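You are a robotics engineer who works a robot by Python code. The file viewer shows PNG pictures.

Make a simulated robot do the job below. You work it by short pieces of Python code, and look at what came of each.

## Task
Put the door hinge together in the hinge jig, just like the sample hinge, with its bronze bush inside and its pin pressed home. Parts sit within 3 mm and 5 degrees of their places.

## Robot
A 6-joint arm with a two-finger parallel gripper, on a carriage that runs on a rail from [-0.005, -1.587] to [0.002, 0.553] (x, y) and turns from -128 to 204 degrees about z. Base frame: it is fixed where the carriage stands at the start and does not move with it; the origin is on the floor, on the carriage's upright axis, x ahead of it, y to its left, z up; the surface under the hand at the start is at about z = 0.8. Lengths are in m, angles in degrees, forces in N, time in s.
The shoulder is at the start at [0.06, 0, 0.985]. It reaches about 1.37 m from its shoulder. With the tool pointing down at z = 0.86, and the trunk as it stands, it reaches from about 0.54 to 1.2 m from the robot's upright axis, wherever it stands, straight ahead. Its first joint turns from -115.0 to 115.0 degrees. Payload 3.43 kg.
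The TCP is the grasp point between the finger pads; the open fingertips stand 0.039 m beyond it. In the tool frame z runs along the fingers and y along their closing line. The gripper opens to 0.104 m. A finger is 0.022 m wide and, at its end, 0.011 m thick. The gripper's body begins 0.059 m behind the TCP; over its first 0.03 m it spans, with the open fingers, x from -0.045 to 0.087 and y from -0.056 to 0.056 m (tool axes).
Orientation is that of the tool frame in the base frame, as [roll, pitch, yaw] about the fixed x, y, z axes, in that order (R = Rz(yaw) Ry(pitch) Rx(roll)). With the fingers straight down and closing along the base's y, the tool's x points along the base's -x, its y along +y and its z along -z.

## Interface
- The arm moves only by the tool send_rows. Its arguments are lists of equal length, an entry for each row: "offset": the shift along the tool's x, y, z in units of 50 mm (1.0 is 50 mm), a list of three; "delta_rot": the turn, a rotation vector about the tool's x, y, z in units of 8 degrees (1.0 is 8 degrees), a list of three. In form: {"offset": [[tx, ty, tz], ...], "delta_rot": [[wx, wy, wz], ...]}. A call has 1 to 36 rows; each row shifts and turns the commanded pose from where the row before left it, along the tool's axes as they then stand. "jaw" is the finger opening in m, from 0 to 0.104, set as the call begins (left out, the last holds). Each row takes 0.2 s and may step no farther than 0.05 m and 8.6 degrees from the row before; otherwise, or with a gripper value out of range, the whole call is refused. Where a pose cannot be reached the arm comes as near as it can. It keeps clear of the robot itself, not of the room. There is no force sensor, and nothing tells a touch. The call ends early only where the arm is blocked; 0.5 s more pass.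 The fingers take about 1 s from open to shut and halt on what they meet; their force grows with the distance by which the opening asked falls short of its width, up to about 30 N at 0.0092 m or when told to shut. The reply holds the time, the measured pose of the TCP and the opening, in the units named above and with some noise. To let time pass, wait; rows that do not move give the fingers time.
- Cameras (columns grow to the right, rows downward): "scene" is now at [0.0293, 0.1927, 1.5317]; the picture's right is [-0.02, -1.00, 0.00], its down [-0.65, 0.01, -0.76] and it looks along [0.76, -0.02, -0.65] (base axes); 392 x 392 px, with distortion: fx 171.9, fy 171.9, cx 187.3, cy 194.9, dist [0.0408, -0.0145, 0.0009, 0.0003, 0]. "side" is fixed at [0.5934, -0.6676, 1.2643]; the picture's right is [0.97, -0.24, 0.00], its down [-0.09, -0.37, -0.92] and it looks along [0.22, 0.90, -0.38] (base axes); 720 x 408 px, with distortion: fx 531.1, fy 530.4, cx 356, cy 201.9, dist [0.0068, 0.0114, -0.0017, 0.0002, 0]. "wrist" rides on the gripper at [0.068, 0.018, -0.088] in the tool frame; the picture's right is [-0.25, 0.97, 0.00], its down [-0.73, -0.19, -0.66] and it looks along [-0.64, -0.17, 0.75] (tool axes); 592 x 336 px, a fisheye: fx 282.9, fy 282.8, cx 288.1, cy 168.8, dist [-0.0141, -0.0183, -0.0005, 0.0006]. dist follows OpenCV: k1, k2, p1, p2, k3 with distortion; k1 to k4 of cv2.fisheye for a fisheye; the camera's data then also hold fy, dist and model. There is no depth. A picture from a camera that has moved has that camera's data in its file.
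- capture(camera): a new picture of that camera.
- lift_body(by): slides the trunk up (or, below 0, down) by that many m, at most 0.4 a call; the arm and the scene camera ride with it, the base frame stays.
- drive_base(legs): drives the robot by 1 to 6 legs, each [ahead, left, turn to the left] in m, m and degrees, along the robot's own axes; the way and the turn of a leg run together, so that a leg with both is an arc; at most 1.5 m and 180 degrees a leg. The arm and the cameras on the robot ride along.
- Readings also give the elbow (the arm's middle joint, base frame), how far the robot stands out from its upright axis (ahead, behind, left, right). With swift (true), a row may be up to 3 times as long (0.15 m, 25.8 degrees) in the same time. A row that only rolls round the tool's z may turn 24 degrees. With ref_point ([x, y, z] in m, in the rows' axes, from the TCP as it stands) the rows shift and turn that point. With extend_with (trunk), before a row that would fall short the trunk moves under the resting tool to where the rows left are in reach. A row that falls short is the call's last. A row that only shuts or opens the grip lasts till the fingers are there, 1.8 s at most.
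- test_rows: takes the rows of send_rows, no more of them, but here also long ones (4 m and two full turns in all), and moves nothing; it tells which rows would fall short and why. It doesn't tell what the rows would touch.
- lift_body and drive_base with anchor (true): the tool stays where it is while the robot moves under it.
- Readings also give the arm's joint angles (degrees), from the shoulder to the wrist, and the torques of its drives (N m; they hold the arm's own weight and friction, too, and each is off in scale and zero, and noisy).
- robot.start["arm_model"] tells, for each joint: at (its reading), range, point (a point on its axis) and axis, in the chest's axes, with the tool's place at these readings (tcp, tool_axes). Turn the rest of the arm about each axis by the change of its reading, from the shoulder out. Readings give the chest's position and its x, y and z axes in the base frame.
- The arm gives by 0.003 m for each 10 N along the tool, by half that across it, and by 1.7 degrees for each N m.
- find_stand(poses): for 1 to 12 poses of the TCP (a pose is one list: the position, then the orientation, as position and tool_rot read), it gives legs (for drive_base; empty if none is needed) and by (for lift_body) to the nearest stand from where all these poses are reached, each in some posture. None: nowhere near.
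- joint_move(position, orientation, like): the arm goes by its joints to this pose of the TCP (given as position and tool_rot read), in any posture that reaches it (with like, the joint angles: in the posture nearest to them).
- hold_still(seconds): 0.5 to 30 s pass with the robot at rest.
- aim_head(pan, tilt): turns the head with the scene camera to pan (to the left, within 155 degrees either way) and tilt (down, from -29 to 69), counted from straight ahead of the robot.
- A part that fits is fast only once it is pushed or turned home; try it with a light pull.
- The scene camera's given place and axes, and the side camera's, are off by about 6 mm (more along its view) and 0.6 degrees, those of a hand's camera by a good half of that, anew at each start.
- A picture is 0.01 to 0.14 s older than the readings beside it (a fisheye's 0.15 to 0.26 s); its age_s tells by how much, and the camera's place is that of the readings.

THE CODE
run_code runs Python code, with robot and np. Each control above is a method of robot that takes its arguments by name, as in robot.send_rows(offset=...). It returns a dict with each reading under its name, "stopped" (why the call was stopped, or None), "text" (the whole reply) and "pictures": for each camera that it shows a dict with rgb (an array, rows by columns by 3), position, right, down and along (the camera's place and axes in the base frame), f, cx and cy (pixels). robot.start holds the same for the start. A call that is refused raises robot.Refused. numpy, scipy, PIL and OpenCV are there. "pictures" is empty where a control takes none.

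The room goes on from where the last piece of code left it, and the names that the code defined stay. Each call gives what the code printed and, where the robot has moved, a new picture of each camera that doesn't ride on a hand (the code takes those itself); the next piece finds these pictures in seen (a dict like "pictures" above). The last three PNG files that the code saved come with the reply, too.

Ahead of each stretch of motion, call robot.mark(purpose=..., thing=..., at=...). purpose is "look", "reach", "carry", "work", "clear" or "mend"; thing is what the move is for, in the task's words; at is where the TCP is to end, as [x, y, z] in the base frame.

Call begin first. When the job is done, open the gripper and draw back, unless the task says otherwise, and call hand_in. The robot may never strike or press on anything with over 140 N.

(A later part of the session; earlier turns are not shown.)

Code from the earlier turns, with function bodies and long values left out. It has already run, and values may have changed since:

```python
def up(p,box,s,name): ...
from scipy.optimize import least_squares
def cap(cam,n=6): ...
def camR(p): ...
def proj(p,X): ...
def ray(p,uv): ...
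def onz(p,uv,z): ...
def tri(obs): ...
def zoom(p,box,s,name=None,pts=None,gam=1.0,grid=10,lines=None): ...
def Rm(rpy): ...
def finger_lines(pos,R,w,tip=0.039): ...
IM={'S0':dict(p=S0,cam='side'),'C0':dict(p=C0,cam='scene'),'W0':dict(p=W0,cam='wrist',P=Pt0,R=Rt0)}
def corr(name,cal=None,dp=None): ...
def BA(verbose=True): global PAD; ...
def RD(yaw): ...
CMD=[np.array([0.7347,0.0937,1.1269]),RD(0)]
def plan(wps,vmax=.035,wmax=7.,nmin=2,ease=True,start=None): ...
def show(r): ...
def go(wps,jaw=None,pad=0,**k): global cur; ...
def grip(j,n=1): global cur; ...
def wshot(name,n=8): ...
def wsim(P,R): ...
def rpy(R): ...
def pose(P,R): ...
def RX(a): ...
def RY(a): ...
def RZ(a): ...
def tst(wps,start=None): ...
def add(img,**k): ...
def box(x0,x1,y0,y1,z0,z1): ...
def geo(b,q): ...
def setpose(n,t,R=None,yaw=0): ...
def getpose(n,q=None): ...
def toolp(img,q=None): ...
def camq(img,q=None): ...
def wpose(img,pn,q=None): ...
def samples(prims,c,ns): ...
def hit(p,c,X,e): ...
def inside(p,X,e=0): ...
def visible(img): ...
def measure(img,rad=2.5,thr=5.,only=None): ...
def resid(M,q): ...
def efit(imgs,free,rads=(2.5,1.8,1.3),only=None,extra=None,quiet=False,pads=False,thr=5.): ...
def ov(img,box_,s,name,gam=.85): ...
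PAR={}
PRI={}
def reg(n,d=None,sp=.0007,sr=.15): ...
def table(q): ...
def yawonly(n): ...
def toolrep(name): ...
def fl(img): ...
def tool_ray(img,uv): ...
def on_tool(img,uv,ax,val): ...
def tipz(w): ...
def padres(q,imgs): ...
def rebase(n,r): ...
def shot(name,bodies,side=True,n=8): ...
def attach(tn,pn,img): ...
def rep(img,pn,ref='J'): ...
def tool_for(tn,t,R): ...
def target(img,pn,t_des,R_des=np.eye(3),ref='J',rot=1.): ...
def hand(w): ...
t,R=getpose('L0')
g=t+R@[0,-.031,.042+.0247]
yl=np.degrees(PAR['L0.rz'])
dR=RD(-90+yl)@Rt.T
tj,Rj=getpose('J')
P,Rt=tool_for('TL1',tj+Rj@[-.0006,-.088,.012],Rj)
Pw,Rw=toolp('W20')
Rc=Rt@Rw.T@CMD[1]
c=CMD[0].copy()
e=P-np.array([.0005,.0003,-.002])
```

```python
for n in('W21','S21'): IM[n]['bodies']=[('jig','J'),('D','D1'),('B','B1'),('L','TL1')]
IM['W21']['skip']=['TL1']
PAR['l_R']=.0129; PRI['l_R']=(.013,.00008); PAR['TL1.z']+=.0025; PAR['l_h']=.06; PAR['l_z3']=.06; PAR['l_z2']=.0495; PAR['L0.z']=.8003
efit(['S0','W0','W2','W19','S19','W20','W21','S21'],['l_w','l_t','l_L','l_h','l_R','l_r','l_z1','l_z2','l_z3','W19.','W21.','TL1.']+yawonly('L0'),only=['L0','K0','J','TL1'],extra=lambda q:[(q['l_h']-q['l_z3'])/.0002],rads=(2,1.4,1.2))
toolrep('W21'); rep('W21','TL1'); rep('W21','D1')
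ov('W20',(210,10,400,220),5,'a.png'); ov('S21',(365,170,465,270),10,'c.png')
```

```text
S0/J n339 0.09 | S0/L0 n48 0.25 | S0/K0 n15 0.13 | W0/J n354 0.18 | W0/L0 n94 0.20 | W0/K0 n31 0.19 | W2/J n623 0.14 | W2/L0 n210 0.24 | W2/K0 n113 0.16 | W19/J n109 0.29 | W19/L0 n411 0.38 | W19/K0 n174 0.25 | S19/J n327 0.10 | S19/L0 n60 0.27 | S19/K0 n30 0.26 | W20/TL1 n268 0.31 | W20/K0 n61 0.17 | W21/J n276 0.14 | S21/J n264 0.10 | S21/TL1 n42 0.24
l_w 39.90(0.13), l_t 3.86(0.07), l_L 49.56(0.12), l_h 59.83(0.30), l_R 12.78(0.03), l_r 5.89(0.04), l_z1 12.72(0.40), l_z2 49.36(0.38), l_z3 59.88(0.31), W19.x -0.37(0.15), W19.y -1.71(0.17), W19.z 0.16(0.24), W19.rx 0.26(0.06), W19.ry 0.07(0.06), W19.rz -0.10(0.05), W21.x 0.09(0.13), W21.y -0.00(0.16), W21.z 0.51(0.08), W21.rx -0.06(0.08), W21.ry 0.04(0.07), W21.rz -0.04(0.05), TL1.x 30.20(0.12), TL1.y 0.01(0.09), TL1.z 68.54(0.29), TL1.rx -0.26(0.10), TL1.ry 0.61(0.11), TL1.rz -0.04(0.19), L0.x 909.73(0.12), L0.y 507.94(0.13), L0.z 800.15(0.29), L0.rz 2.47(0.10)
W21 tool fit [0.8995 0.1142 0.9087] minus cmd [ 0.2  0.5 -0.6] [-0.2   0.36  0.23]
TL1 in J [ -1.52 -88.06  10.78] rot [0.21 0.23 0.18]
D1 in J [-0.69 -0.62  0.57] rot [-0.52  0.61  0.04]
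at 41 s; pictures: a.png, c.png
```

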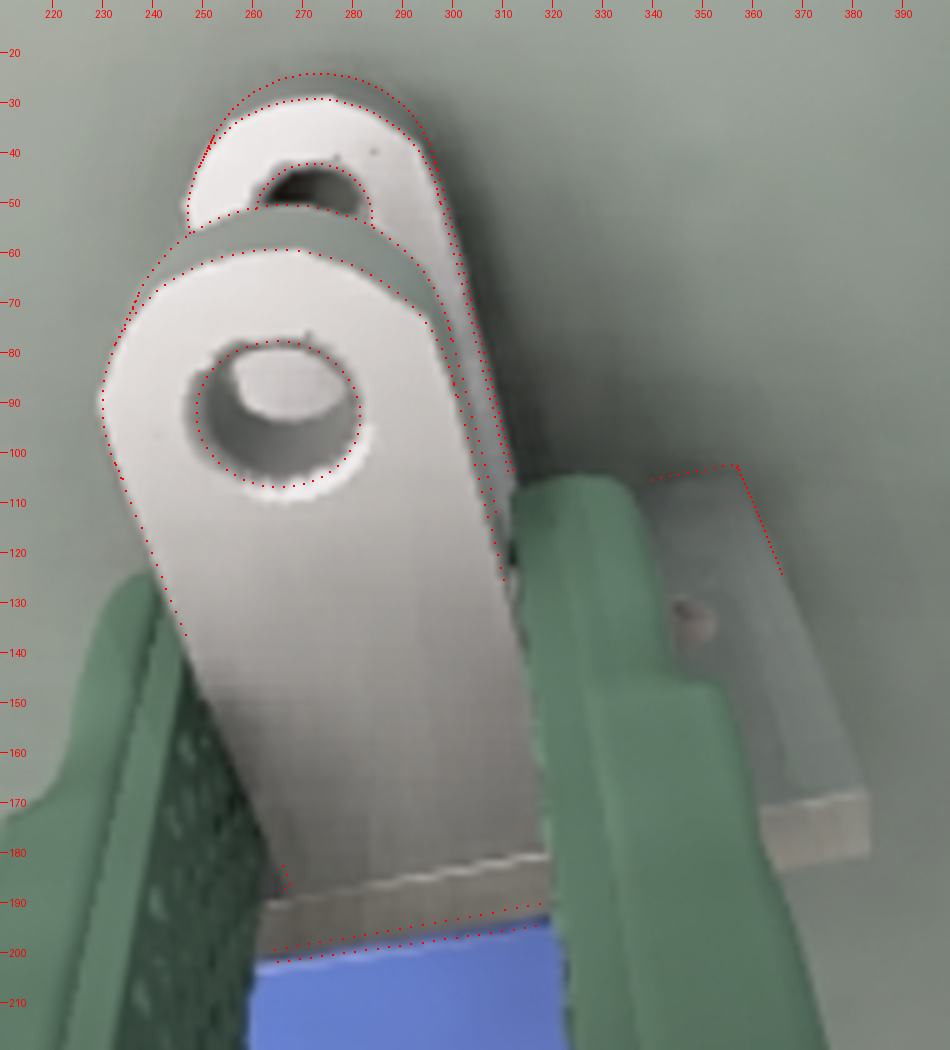

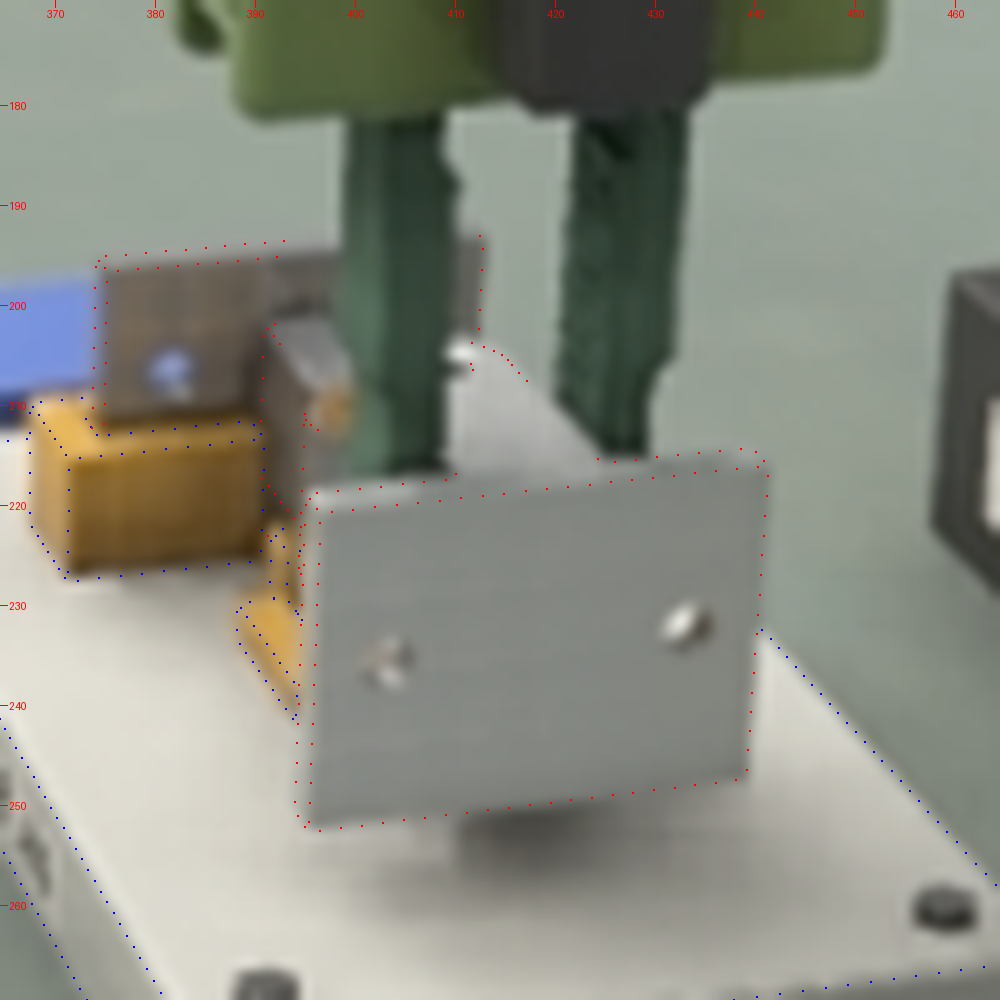

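```python
go([target('W21','TL1',[-.0005,-.083,.0004],rot=.7)],vmax=.005,pad=2)
shot('W22',[('jig','J'),('D','D1'),('B','B1'),('L','TL1')],n=10); IM['W22']['skip']=['TL1']
efit(['W22'],['W22.'],only=['J'],rads=(4,2,1.4),quiet=True); toolrep('W22'); rep('W22','TL1'); rep('W22','B1')
ov('W22',(190,0,350,130),7,'a.png'); ov('S22',(365,170,465,270),10,'c.png')
```

```text
t 42.5 pos [0.9014, 0.1191, 0.8975] rot [-180.0, 0.3, 89.5] w 0.026 stopped None
  joints [4.9, 44.8, 0.0, 96.5, -0.6, 38.7, 86.3] torq [-4.73, -64.17, -0.15, -11.98, 0.4, -0.45, 0.4]
  rows 7 err mm [ 1.4  0.2 -1.5] deg [ 0.05  0.03 -0.08]
W22 tool from cam [0.9022 0.1209 0.8978] vs cmd mm [ 2.2  2.  -1.2] [-0.05  0.08 -0.11]
W22/J n300 0.11
W22 tool fit [0.901  0.1196 0.8969] minus cmd [ 1.   0.7 -2.1] [-0.11  0.04 -0.11]
TL1 in J [  0.82 -82.76  -1.05] rot [ 0.15 -0.25 -0.29]
B1 in J [ -0.16 -52.06  47.79] rot [-0.52  0.61  0.04]
at 43 s; pictures: scene, side, a.png, c.png
```

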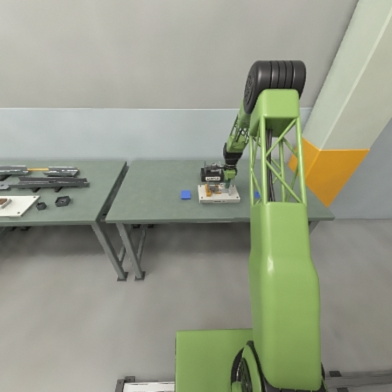

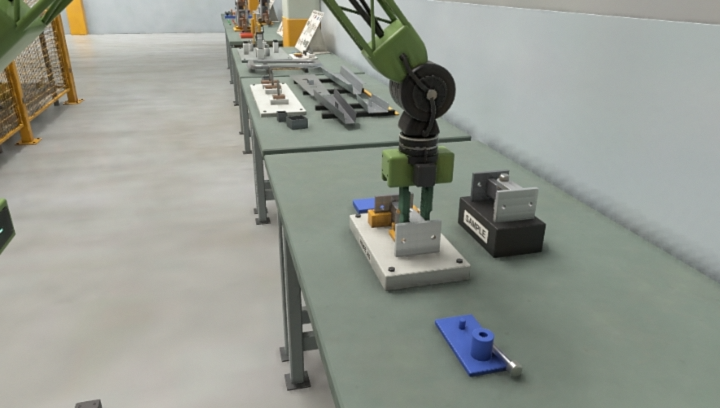

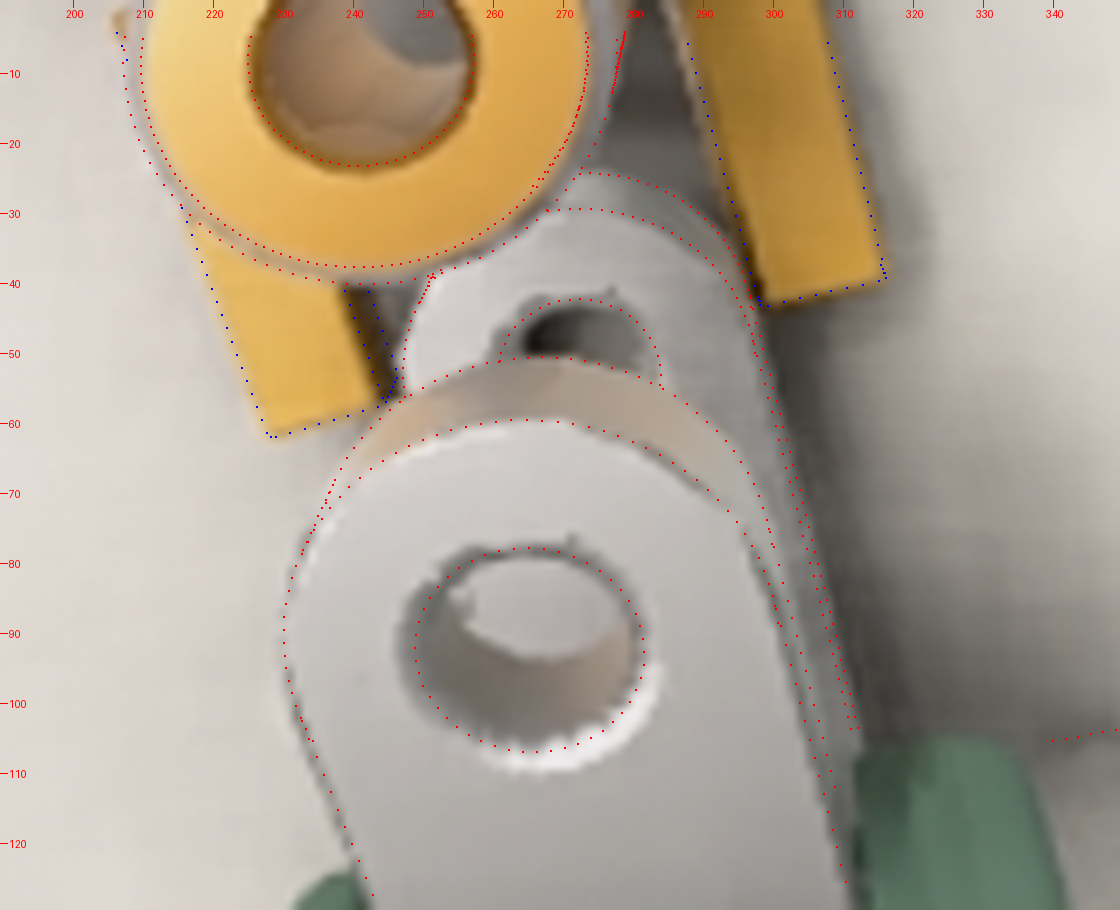

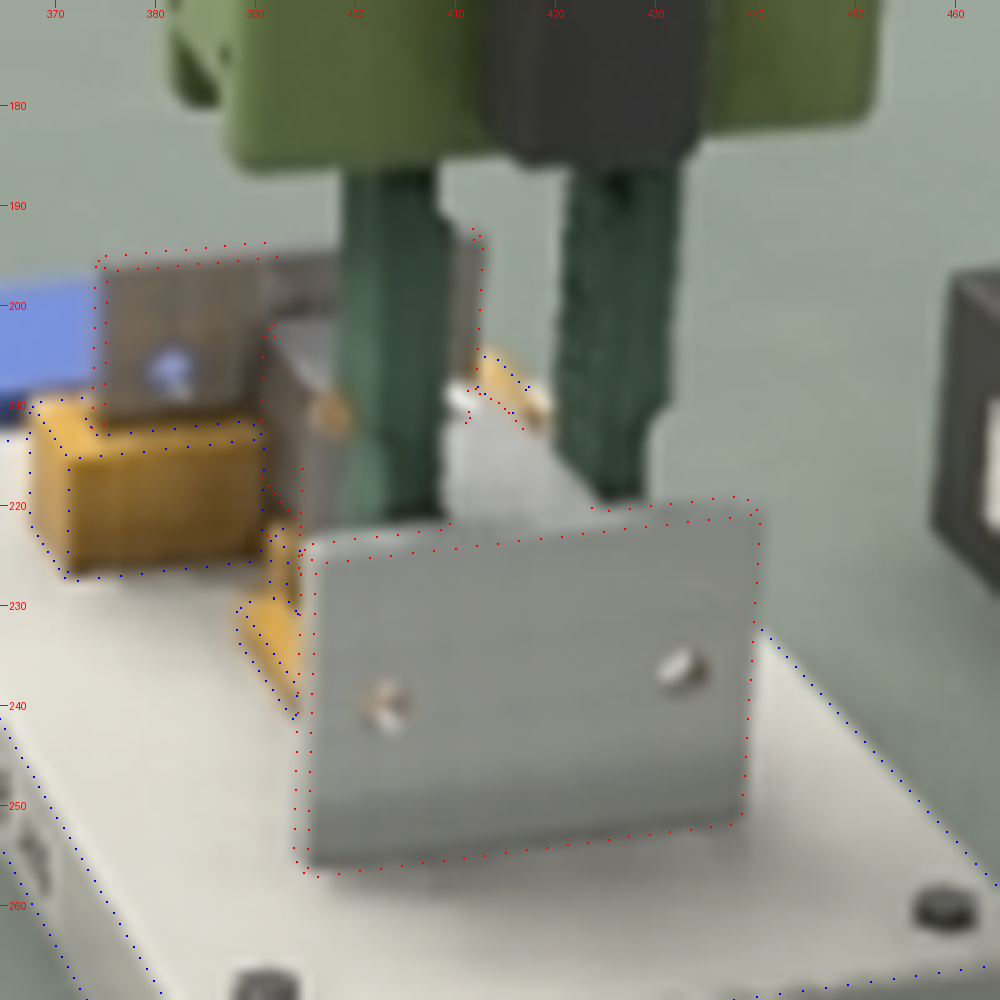

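```python
robot.mark(purpose='work',thing='light hinge leaf',at=[.9002,.1503,.897])
go([(CMD[0]+[-.0006,.010,.0003],CMD[1])],vmax=.005,pad=2)
shot('W23',[('jig','J'),('D','D1'),('B','B1'),('L','TL1')],n=10); IM['W23']['skip']=['TL1']
efit(['W23'],['W23.'],only=['J'],rads=(4,2,1.4),quiet=True); toolrep('W23'); rep('W23','TL1'); rep('W23','B1')
ov('W23',(190,0,350,130),7,'a.png')
```

```text
t 44.0 pos [0.9014, 0.1294, 0.8975] rot [-180.0, 0.3, 89.5] w 0.026 stopped None
  joints [4.2, 44.7, 0.0, 96.7, -0.5, 38.6, 87.0] torq [-5.4, -64.85, -0.49, -11.36, 0.5, -0.37, 0.23]
  rows 7 err mm [ 2.   0.5 -1.8] deg [ 0.05  0.03 -0.08]
W23 tool from cam [0.902  0.1324 0.8997] vs cmd mm [2.6 3.5 0.4] [-0.07  0.06 -0.2 ]
W23/J n347 0.17
W23 tool fit [0.901  0.1294 0.8976] minus cmd [ 1.5  0.5 -1.8] [-0.31  0.09  0.  ]
TL1 in J [  0.62 -73.12  -0.5 ] rot [-0.05 -0.2  -0.17]
B1 in J [ -0.16 -52.06  47.79] rot [-0.52  0.61  0.04]
at 44 s; pictures: scene, side, a.png
```

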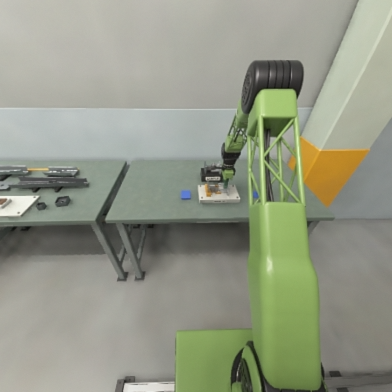

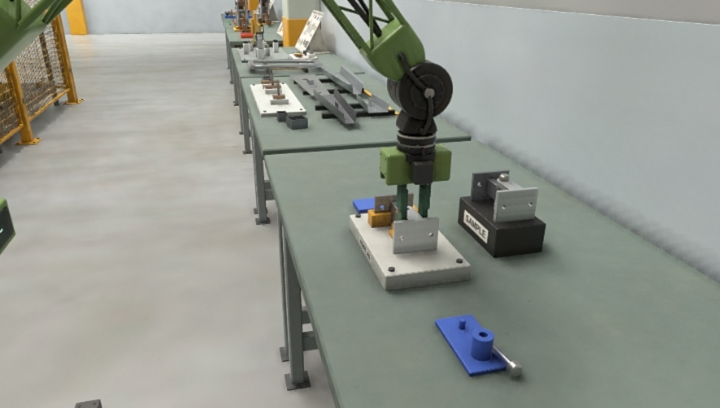

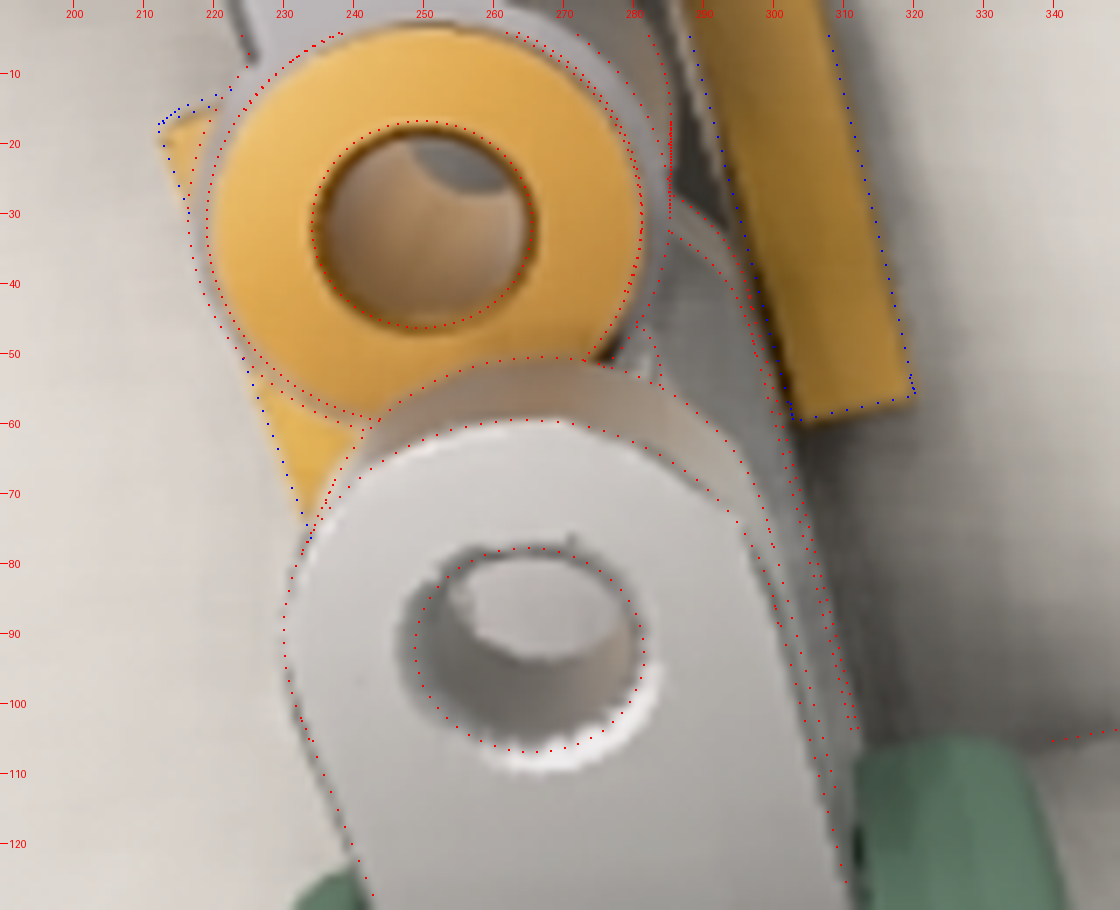

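```python
go([(CMD[0]+[-.0007,.0210,0],CMD[1])],vmax=.007,pad=2)
shot('W24',[('jig','J'),('D','D1'),('B','B1'),('L','TL1')],n=12); IM['W24']['skip']=['TL1']
efit(['W24'],['W24.'],only=['J'],rads=(4,2,1.4),quiet=True); toolrep('W24'); rep('W24','TL1'); rep('W24','B1')
ov('W24',(190,0,350,130),7,'a.png'); zoom(IM['W24']['p'],(240,68,292,118),20,'b.png',gam=1.)
```

```text
t 45.7 pos [0.8996, 0.1507, 0.8981] rot [179.9, 0.3, 89.4] w 0.026 stopped None
  joints [2.8, 44.6, 0.0, 96.9, -0.5, 38.4, 88.4] torq [-5.34, -64.34, 0.05, -11.3, 0.38, -0.25, 0.36]
  rows 8 err mm [ 0.9  0.8 -1.2] deg [ 0.04 -0.07 -0.18]
W24 tool from cam [0.9021 0.1517 0.9002] vs cmd mm [3.4 1.8 0.9] [ 0.01  0.08 -0.16]
W24/J n416 0.14
W24 tool fit [0.9008 0.1506 0.8977] minus cmd [ 2.   0.7 -1.7] [-0.24 -0.08 -0.12]
TL1 in J [  0.64 -51.92  -0.34] rot [ 0.03 -0.38 -0.3 ]
B1 in J [ -0.16 -52.06  47.79] rot [-0.52  0.61  0.04]
at 46 s; pictures: scene, side, a.png, b.png
```

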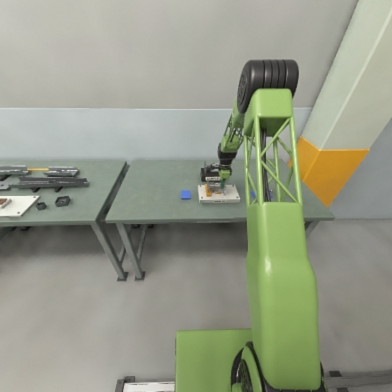

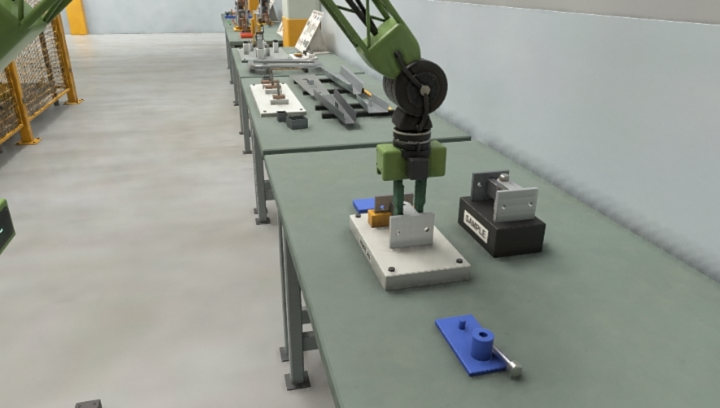

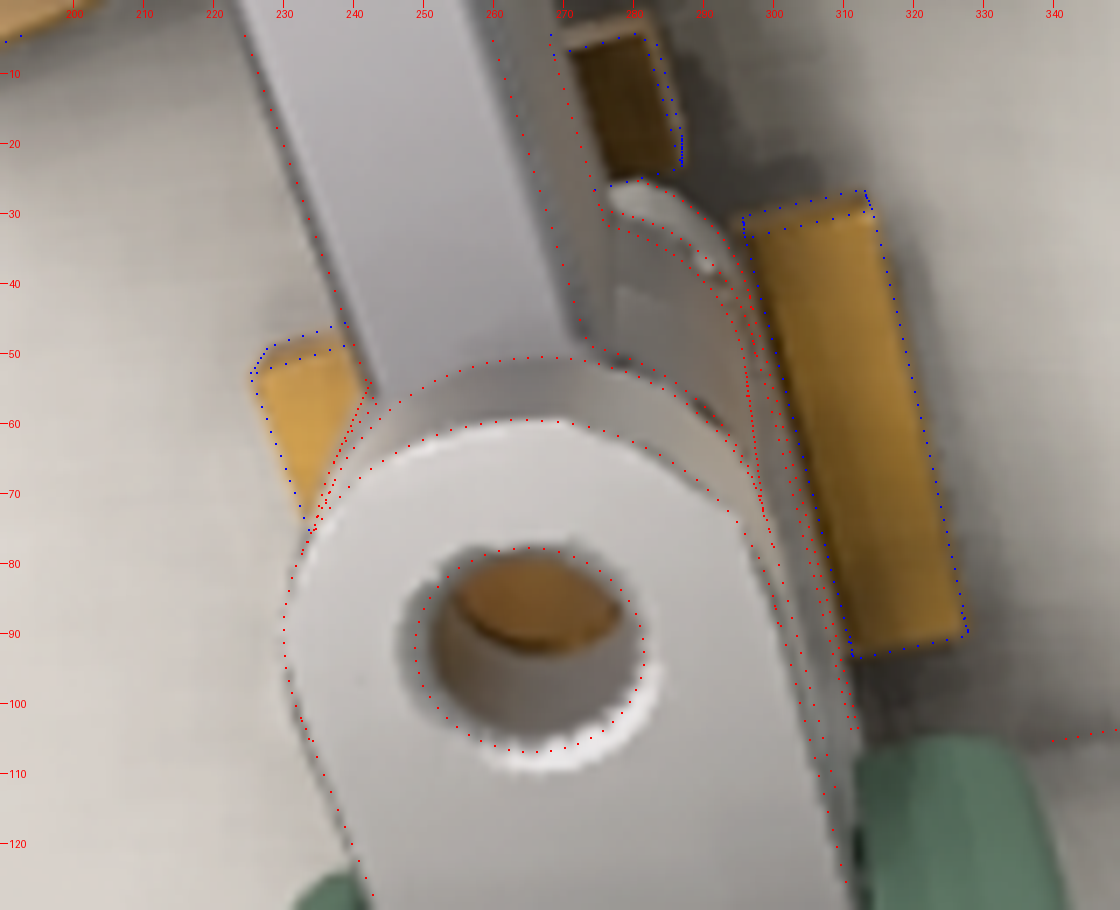

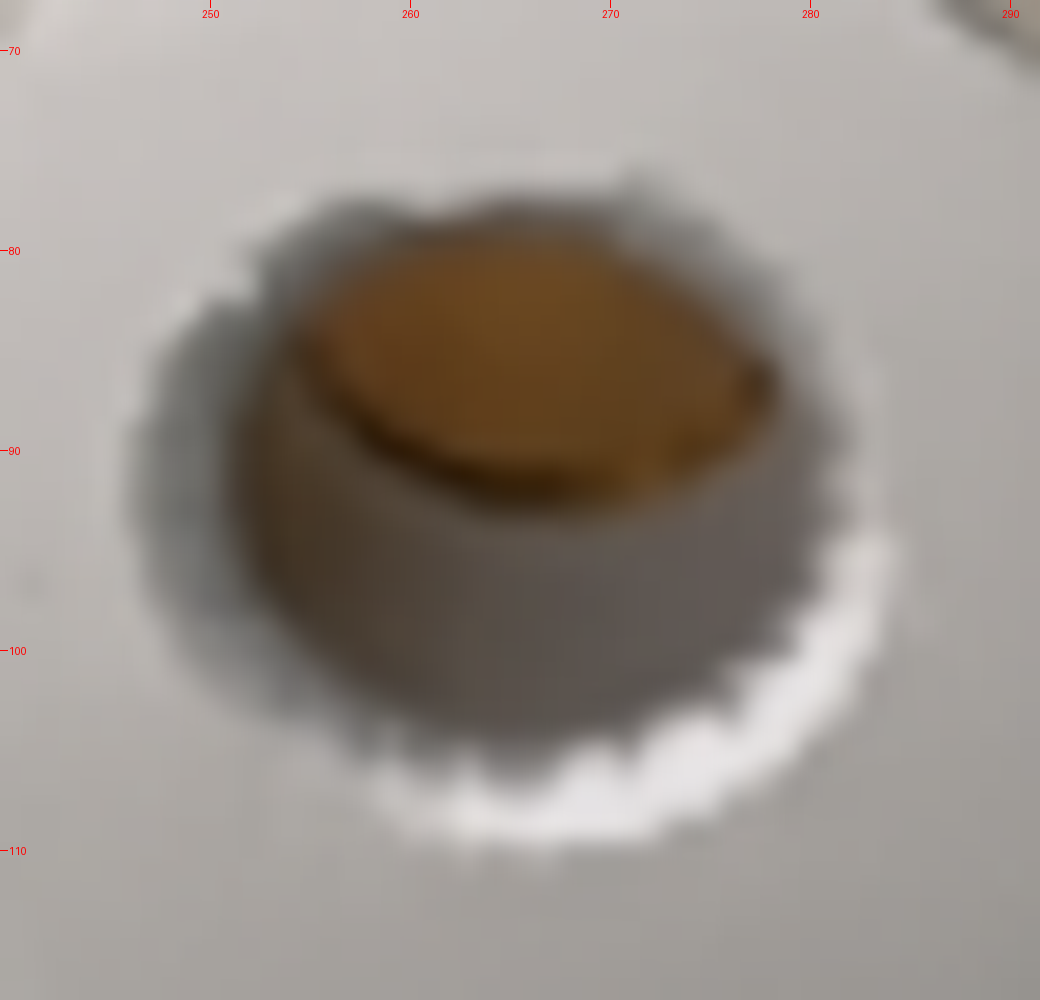

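```python
src=open('fit.py').read()
src=src.replace("    if b=='K':","""    if b=='LH':
        return [('ring',0,0,q['lh_r0'],0),('ring',0,0,q['lh_r1'],-q['lh_c'])]
    if b=='K':""")
open('fit.py','w').write(src); exec(src)
efit(['W22','W23'],['B1.x','B1.y','B1.z'],only=['B1'],rads=(2,1.4)); rep('W23','B1')
def circ(img,pn,z,uvs):
    t,R=wpose(img,pn); c=camq(img); X=[]
    for uv in uvs:
        o=R.T@(c['position']-t); d=R.T@ray(c,uv); X.append((o+d*(z-o[2])/d[2])[:2])
    X=np.array(X); s=least_squares(lambda a:np.hypot(*(X-a[:2]).T)-a[2],[0,0,.005]); return (s.x*1e3).round(2),(s.fun*1e3).round(2)
print('outer',circ('W24','TL1',.0599,[(245.8,92),(247.5,84.5),(257,77.4),(272,76.3),(279.5,81.5),(284.4,95.5),(281.5,103),(275,108),(266,110),(259,108),(249,101.5)]))
print('inner',circ('W24','TL1',.0584,[(250.7,91),(252.3,85),(258,80.6),(265,79),(272,80.7),(278.3,85.5),(280.8,93),(279,99),(272,104),(265,105.5),(257,103),(252.3,97)]))
print('bottom',circ('W24','TL1',.0494,[(254,85),(257,89.7),(262,92.8),(268,93.7),(274,92),(278.5,88)]))
efit(['W23','W24','W14','W15'],['D1.'],only=['D1'],rads=(2,1.4),quiet=True); rep('W24','D1')
t,R=getpose('D1'); tj,Rj=getpose('J')
for z in(.0135,.0448): print(z,(Rj.T@(t+R@[0,-PAR['d_L'],z]-tj)*1e3).round(2))
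t,R=wpose('W24','TL1')
for z in(.006,.055): print(z,(Rj.T@(t+R@[0,0,z]-tj)*1e3).round(2))
ov('W23',(205,0,295,70),12,'a.png')
```

```text
W22/B1 n98 0.23 | W23/B1 n208 0.35
B1.x 900.46(0.04), B1.y 179.52(0.04), B1.z 877.21(0.22)
B1 in J [ -0.11 -52.45  48.03] rot [-0.52  0.61  0.04]
outer (array([ 0.01, -0.14,  6.97]), array([ 0.07,  0.17, -0.19,  0.09, -0.09, -0.05,  0.11,  0.08,  0.07,
       -0.29,  0.01]))
inner (array([-0.12, -0.61,  5.45]), array([ 0.02,  0.18,  0.  , -0.04, -0.13, -0.01,  0.09,  0.11, -0.14,
        0.02,  0.06, -0.15]))
bottom (array([-0.17, -0.18,  5.3 ]), array([-0.  ,  0.01, -0.  ,  0.  , -0.01,  0.  ]))
W23/D1 n57 0.38 | W24/D1 n49 0.58 | W14/D1 n306 0.29 | W15/D1 n299 0.26
D1 in J [-0.32 -0.71  0.21] rot [-0.68  0.36 -0.04]
0.0135 [ -0.27 -52.4   14.33]
0.0448 [ -0.07 -52.03  45.62]
0.006 [  0.6  -51.92   5.66]
0.055 [  0.27 -51.95  54.66]
at 46 s; pictures: a.png
```

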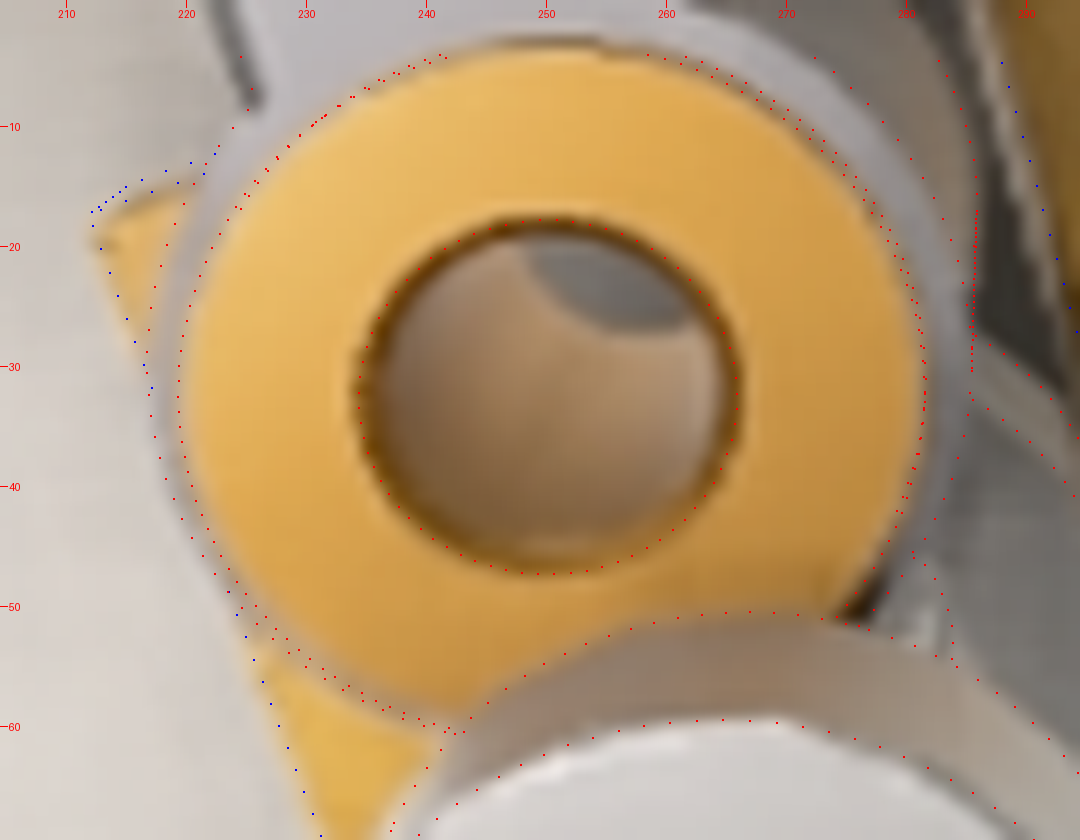

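```python
go([(CMD[0]+[-.0005,-.0001,-.0012],CMD[1])],nmin=1,ease=False,pad=2)
shot('W25',[('jig','J'),('D','D1'),('B','B1'),('L','TL1')],n=12); IM['W25']['skip']=['TL1']
efit(['W25'],['W25.'],only=['J'],rads=(3,2,1.4),quiet=True); toolrep('W25'); rep('W25','TL1'); rep('W25','B1')
ov('W25',(190,0,350,130),7,'a.png')
```

```text
t 46.4 pos [0.9005, 0.1497, 0.8978] rot [-179.9, 0.3, 89.6] w 0.026 stopped None
  joints [2.8, 44.6, 0.0, 96.9, -0.6, 38.4, 88.4] torq [-4.66, -61.3, 0.2, -10.2, 0.46, -0.14, 0.36]
  rows 3 err mm [ 2.3 -0.1 -0.3] deg [0.05 0.14 0.02]
W25 tool from cam [0.9019 0.1511 0.8996] vs cmd mm [3.7 1.3 1.5] [-0.1   0.04 -0.23]
W25/J n452 0.16
W25 tool fit [0.9001 0.1506 0.8969] minus cmd [ 1.9  0.8 -1.2] [-0.24  0.05 -0.13]
TL1 in J [ -0.19 -51.87  -1.12] rot [ 0.03 -0.25 -0.3 ]
B1 in J [ -0.11 -52.45  48.03] rot [-0.52  0.61  0.04]
at 46 s; pictures: scene, side, a.png
```

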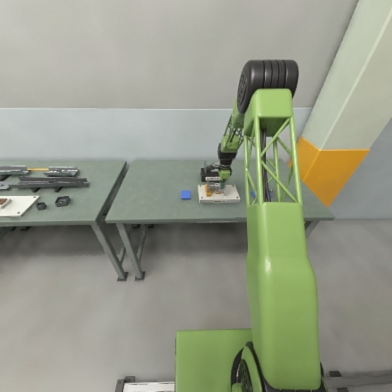

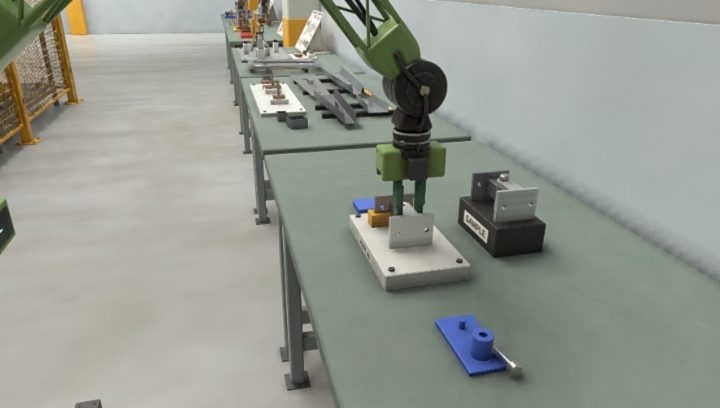

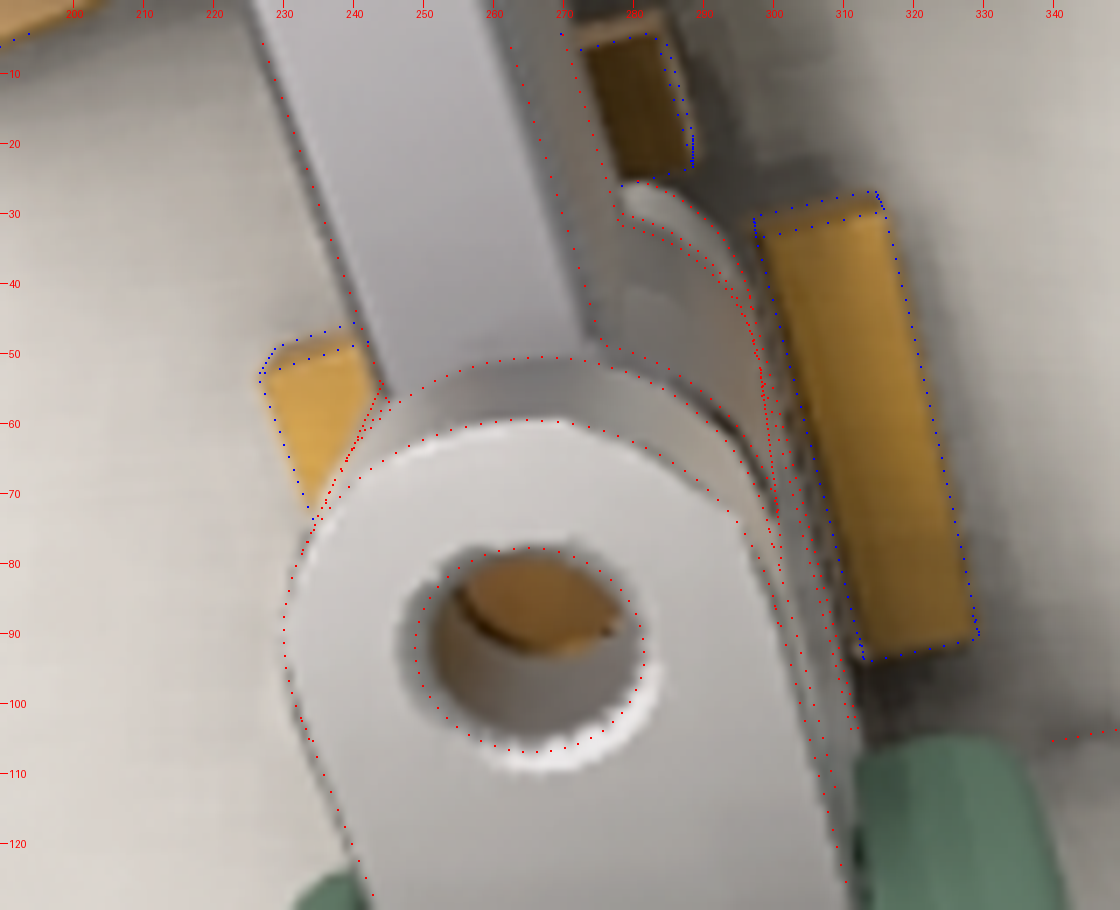

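```python
robot.mark(purpose='clear',thing='light hinge leaf',at=[.9,.15,.94])
grip(.04,2)
setpose('L1',*wpose('W25','TL1'))
shot('W26',[('jig','J'),('D','D1'),('B','B1'),('L','L1')],n=12); IM['W26']['skip']=['L1']
efit(['W26'],['W26.'],only=['J'],rads=(3,2,1.4),quiet=True); toolrep('W26')
ov('W26',(190,0,350,130),7,'a.png')
zoom(IM['W5']['p'],(0,110,60,190),12,'b.png',gam=.9)
SA=cap('side',24); IM['SA']=dict(p=SA,cam='side',bodies=[])
zoom(SA,(462,322,530,385),16,'c.png',gam=.8)
```

```text
t 47.2 pos [0.8993, 0.1503, 0.8974] rot [-179.9, 0.3, 89.6] w 0.0396 stopped None
  joints [2.8, 44.7, 0.0, 97.0, -0.6, 38.4, 88.4] torq [-5.86, -61.09, 0.01, -9.11, 0.26, -0.35, 0.42]
W26 tool from cam [0.9008 0.1522 0.8978] vs cmd mm [ 2.5  2.4 -0.4] [-0.13  0.07 -0.15]
W26/J n449 0.15
W26 tool fit [0.9    0.1506 0.8959] minus cmd [ 1.8  0.8 -2.3] [-0.2   0.09 -0.14]
at 47 s; pictures: scene, side, a.png, b.png, c.png
```

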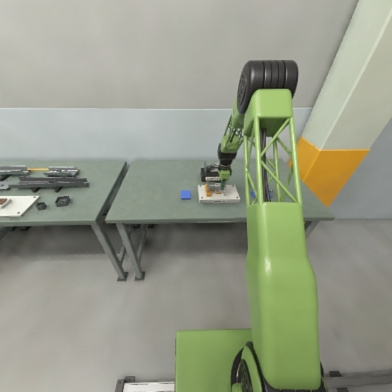

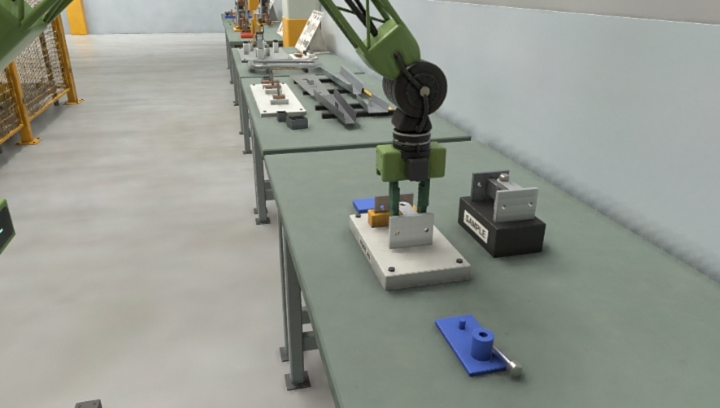

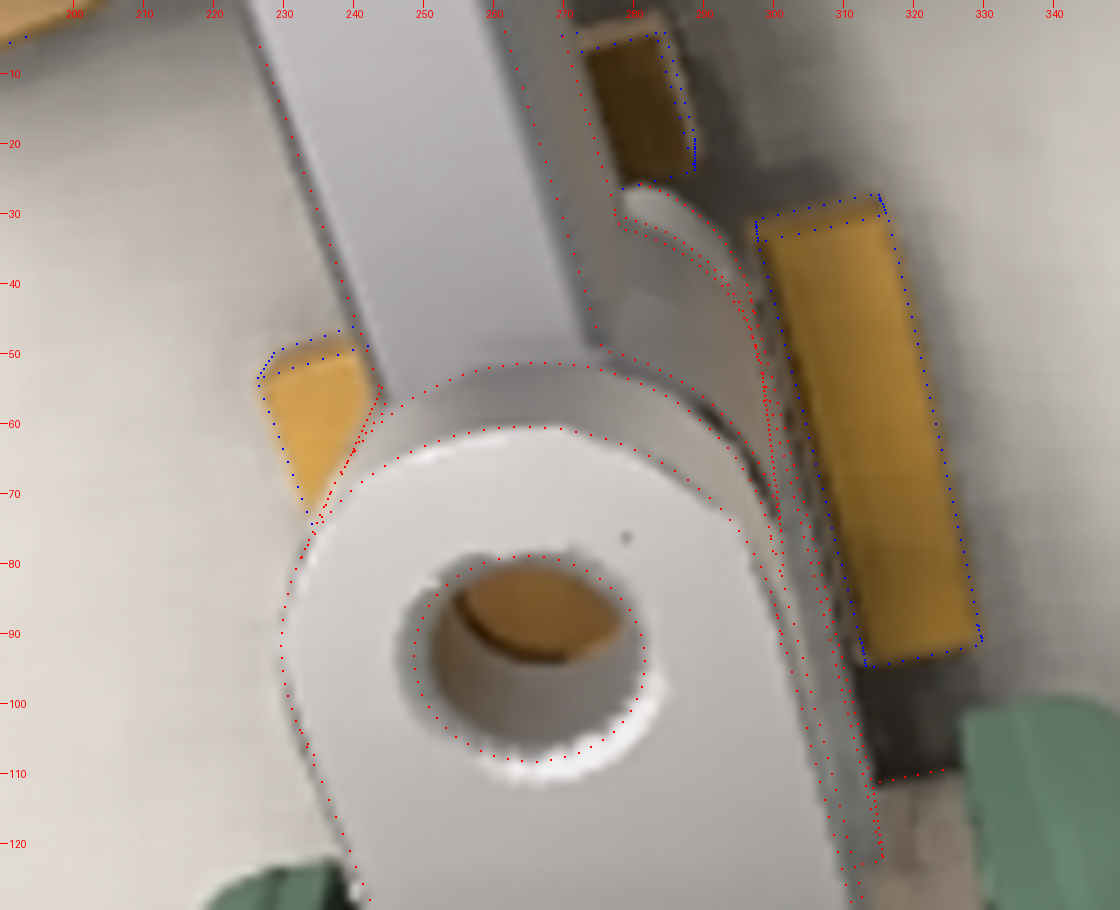

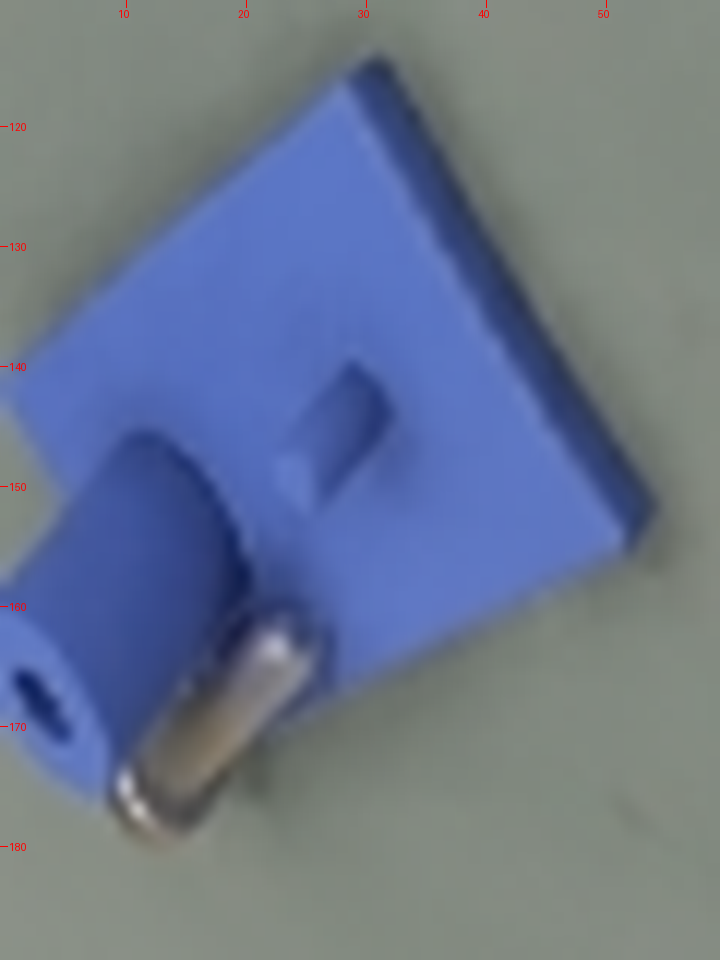

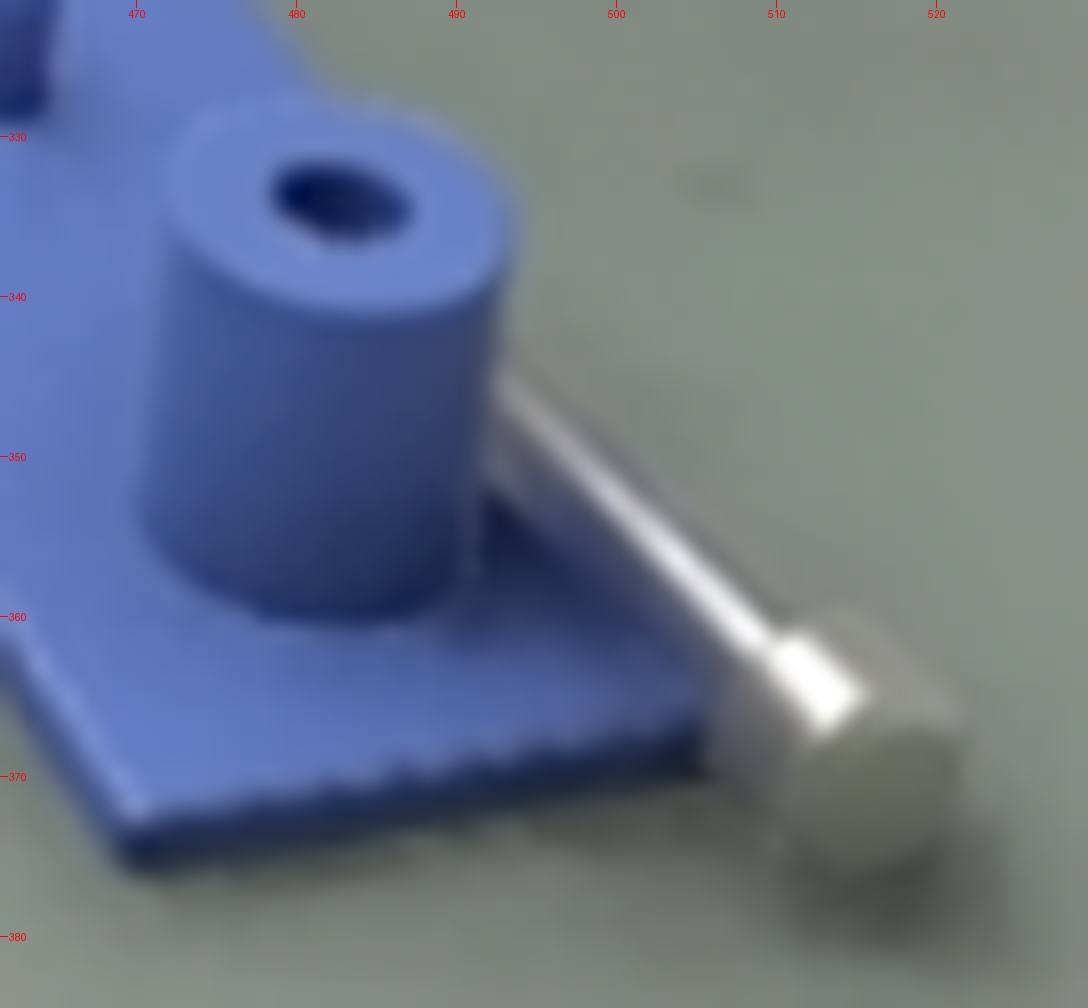

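```python
PAR.update({k:v/1e3 for k,v in dict(h_w=29.5,h_y0=-29,h_y1=90,h_t=6,h_R=14,h_h=39,h_r=5.7,p_R=8,p_f=12,p_o=4.5,p_h=72).items()})
setpose('H0',[.8995,-.150,.80])
def pinR(d):
    z=-np.array(d,float)/np.linalg.norm(d); x=np.cross([0,0,1.],z); x/=np.linalg.norm(x); return np.c_[x,np.cross(z,x),z]
sa=camq('SA'); he=onz(sa,(515.8,371.5),.8105); sh=onz(sa,(493,347.5),.8105); print(he,sh,onz(camq('W5'),(23,162),.8105),onz(camq('W1'),(120.5,171.5),.8105))
setpose('P0',he,pinR(sh-he))
for n in('SA',): IM[n]['bodies']=[('H','H0'),('P','P0')]
for n in('W1','W5','W10'): IM[n]['bodies']=[b for b in IM[n]['bodies'] if b[0] not in 'HP']+[('H','H0'),('P','P0')]
efit(['SA','W1','W10'],['h_','H0.x','H0.y','H0.rz'],only=['H0'],rads=(2.5,1.5))
ov('SA',(425,305,530,385),10,'a.png'); ov('W1',(90,135,155,190),14,'b.png'); ov('W10',(130,205,280,290),7,'c.png')
```

```text
[ 0.92416303 -0.19841971  0.8105    ] [ 0.91913748 -0.14793984  0.8105    ] [ 0.91655904 -0.13564866  0.8105    ] [ 0.91786316 -0.13512474  0.8105    ]
SA/H0 n152 0.24 | W1/H0 n41 0.18 | W10/H0 n84 0.14
h_w 30.05(0.29), h_y0 -30.57(0.33), h_y1 90.40(0.32), h_t 5.54(0.15), h_R 13.50(0.17), h_h 37.90(0.27), h_r 4.62(0.41), H0.x 899.49(0.19), H0.y -151.22(0.28), H0.rz -0.12(0.35)
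at 47 s; pictures: a.png, b.png, c.png
```

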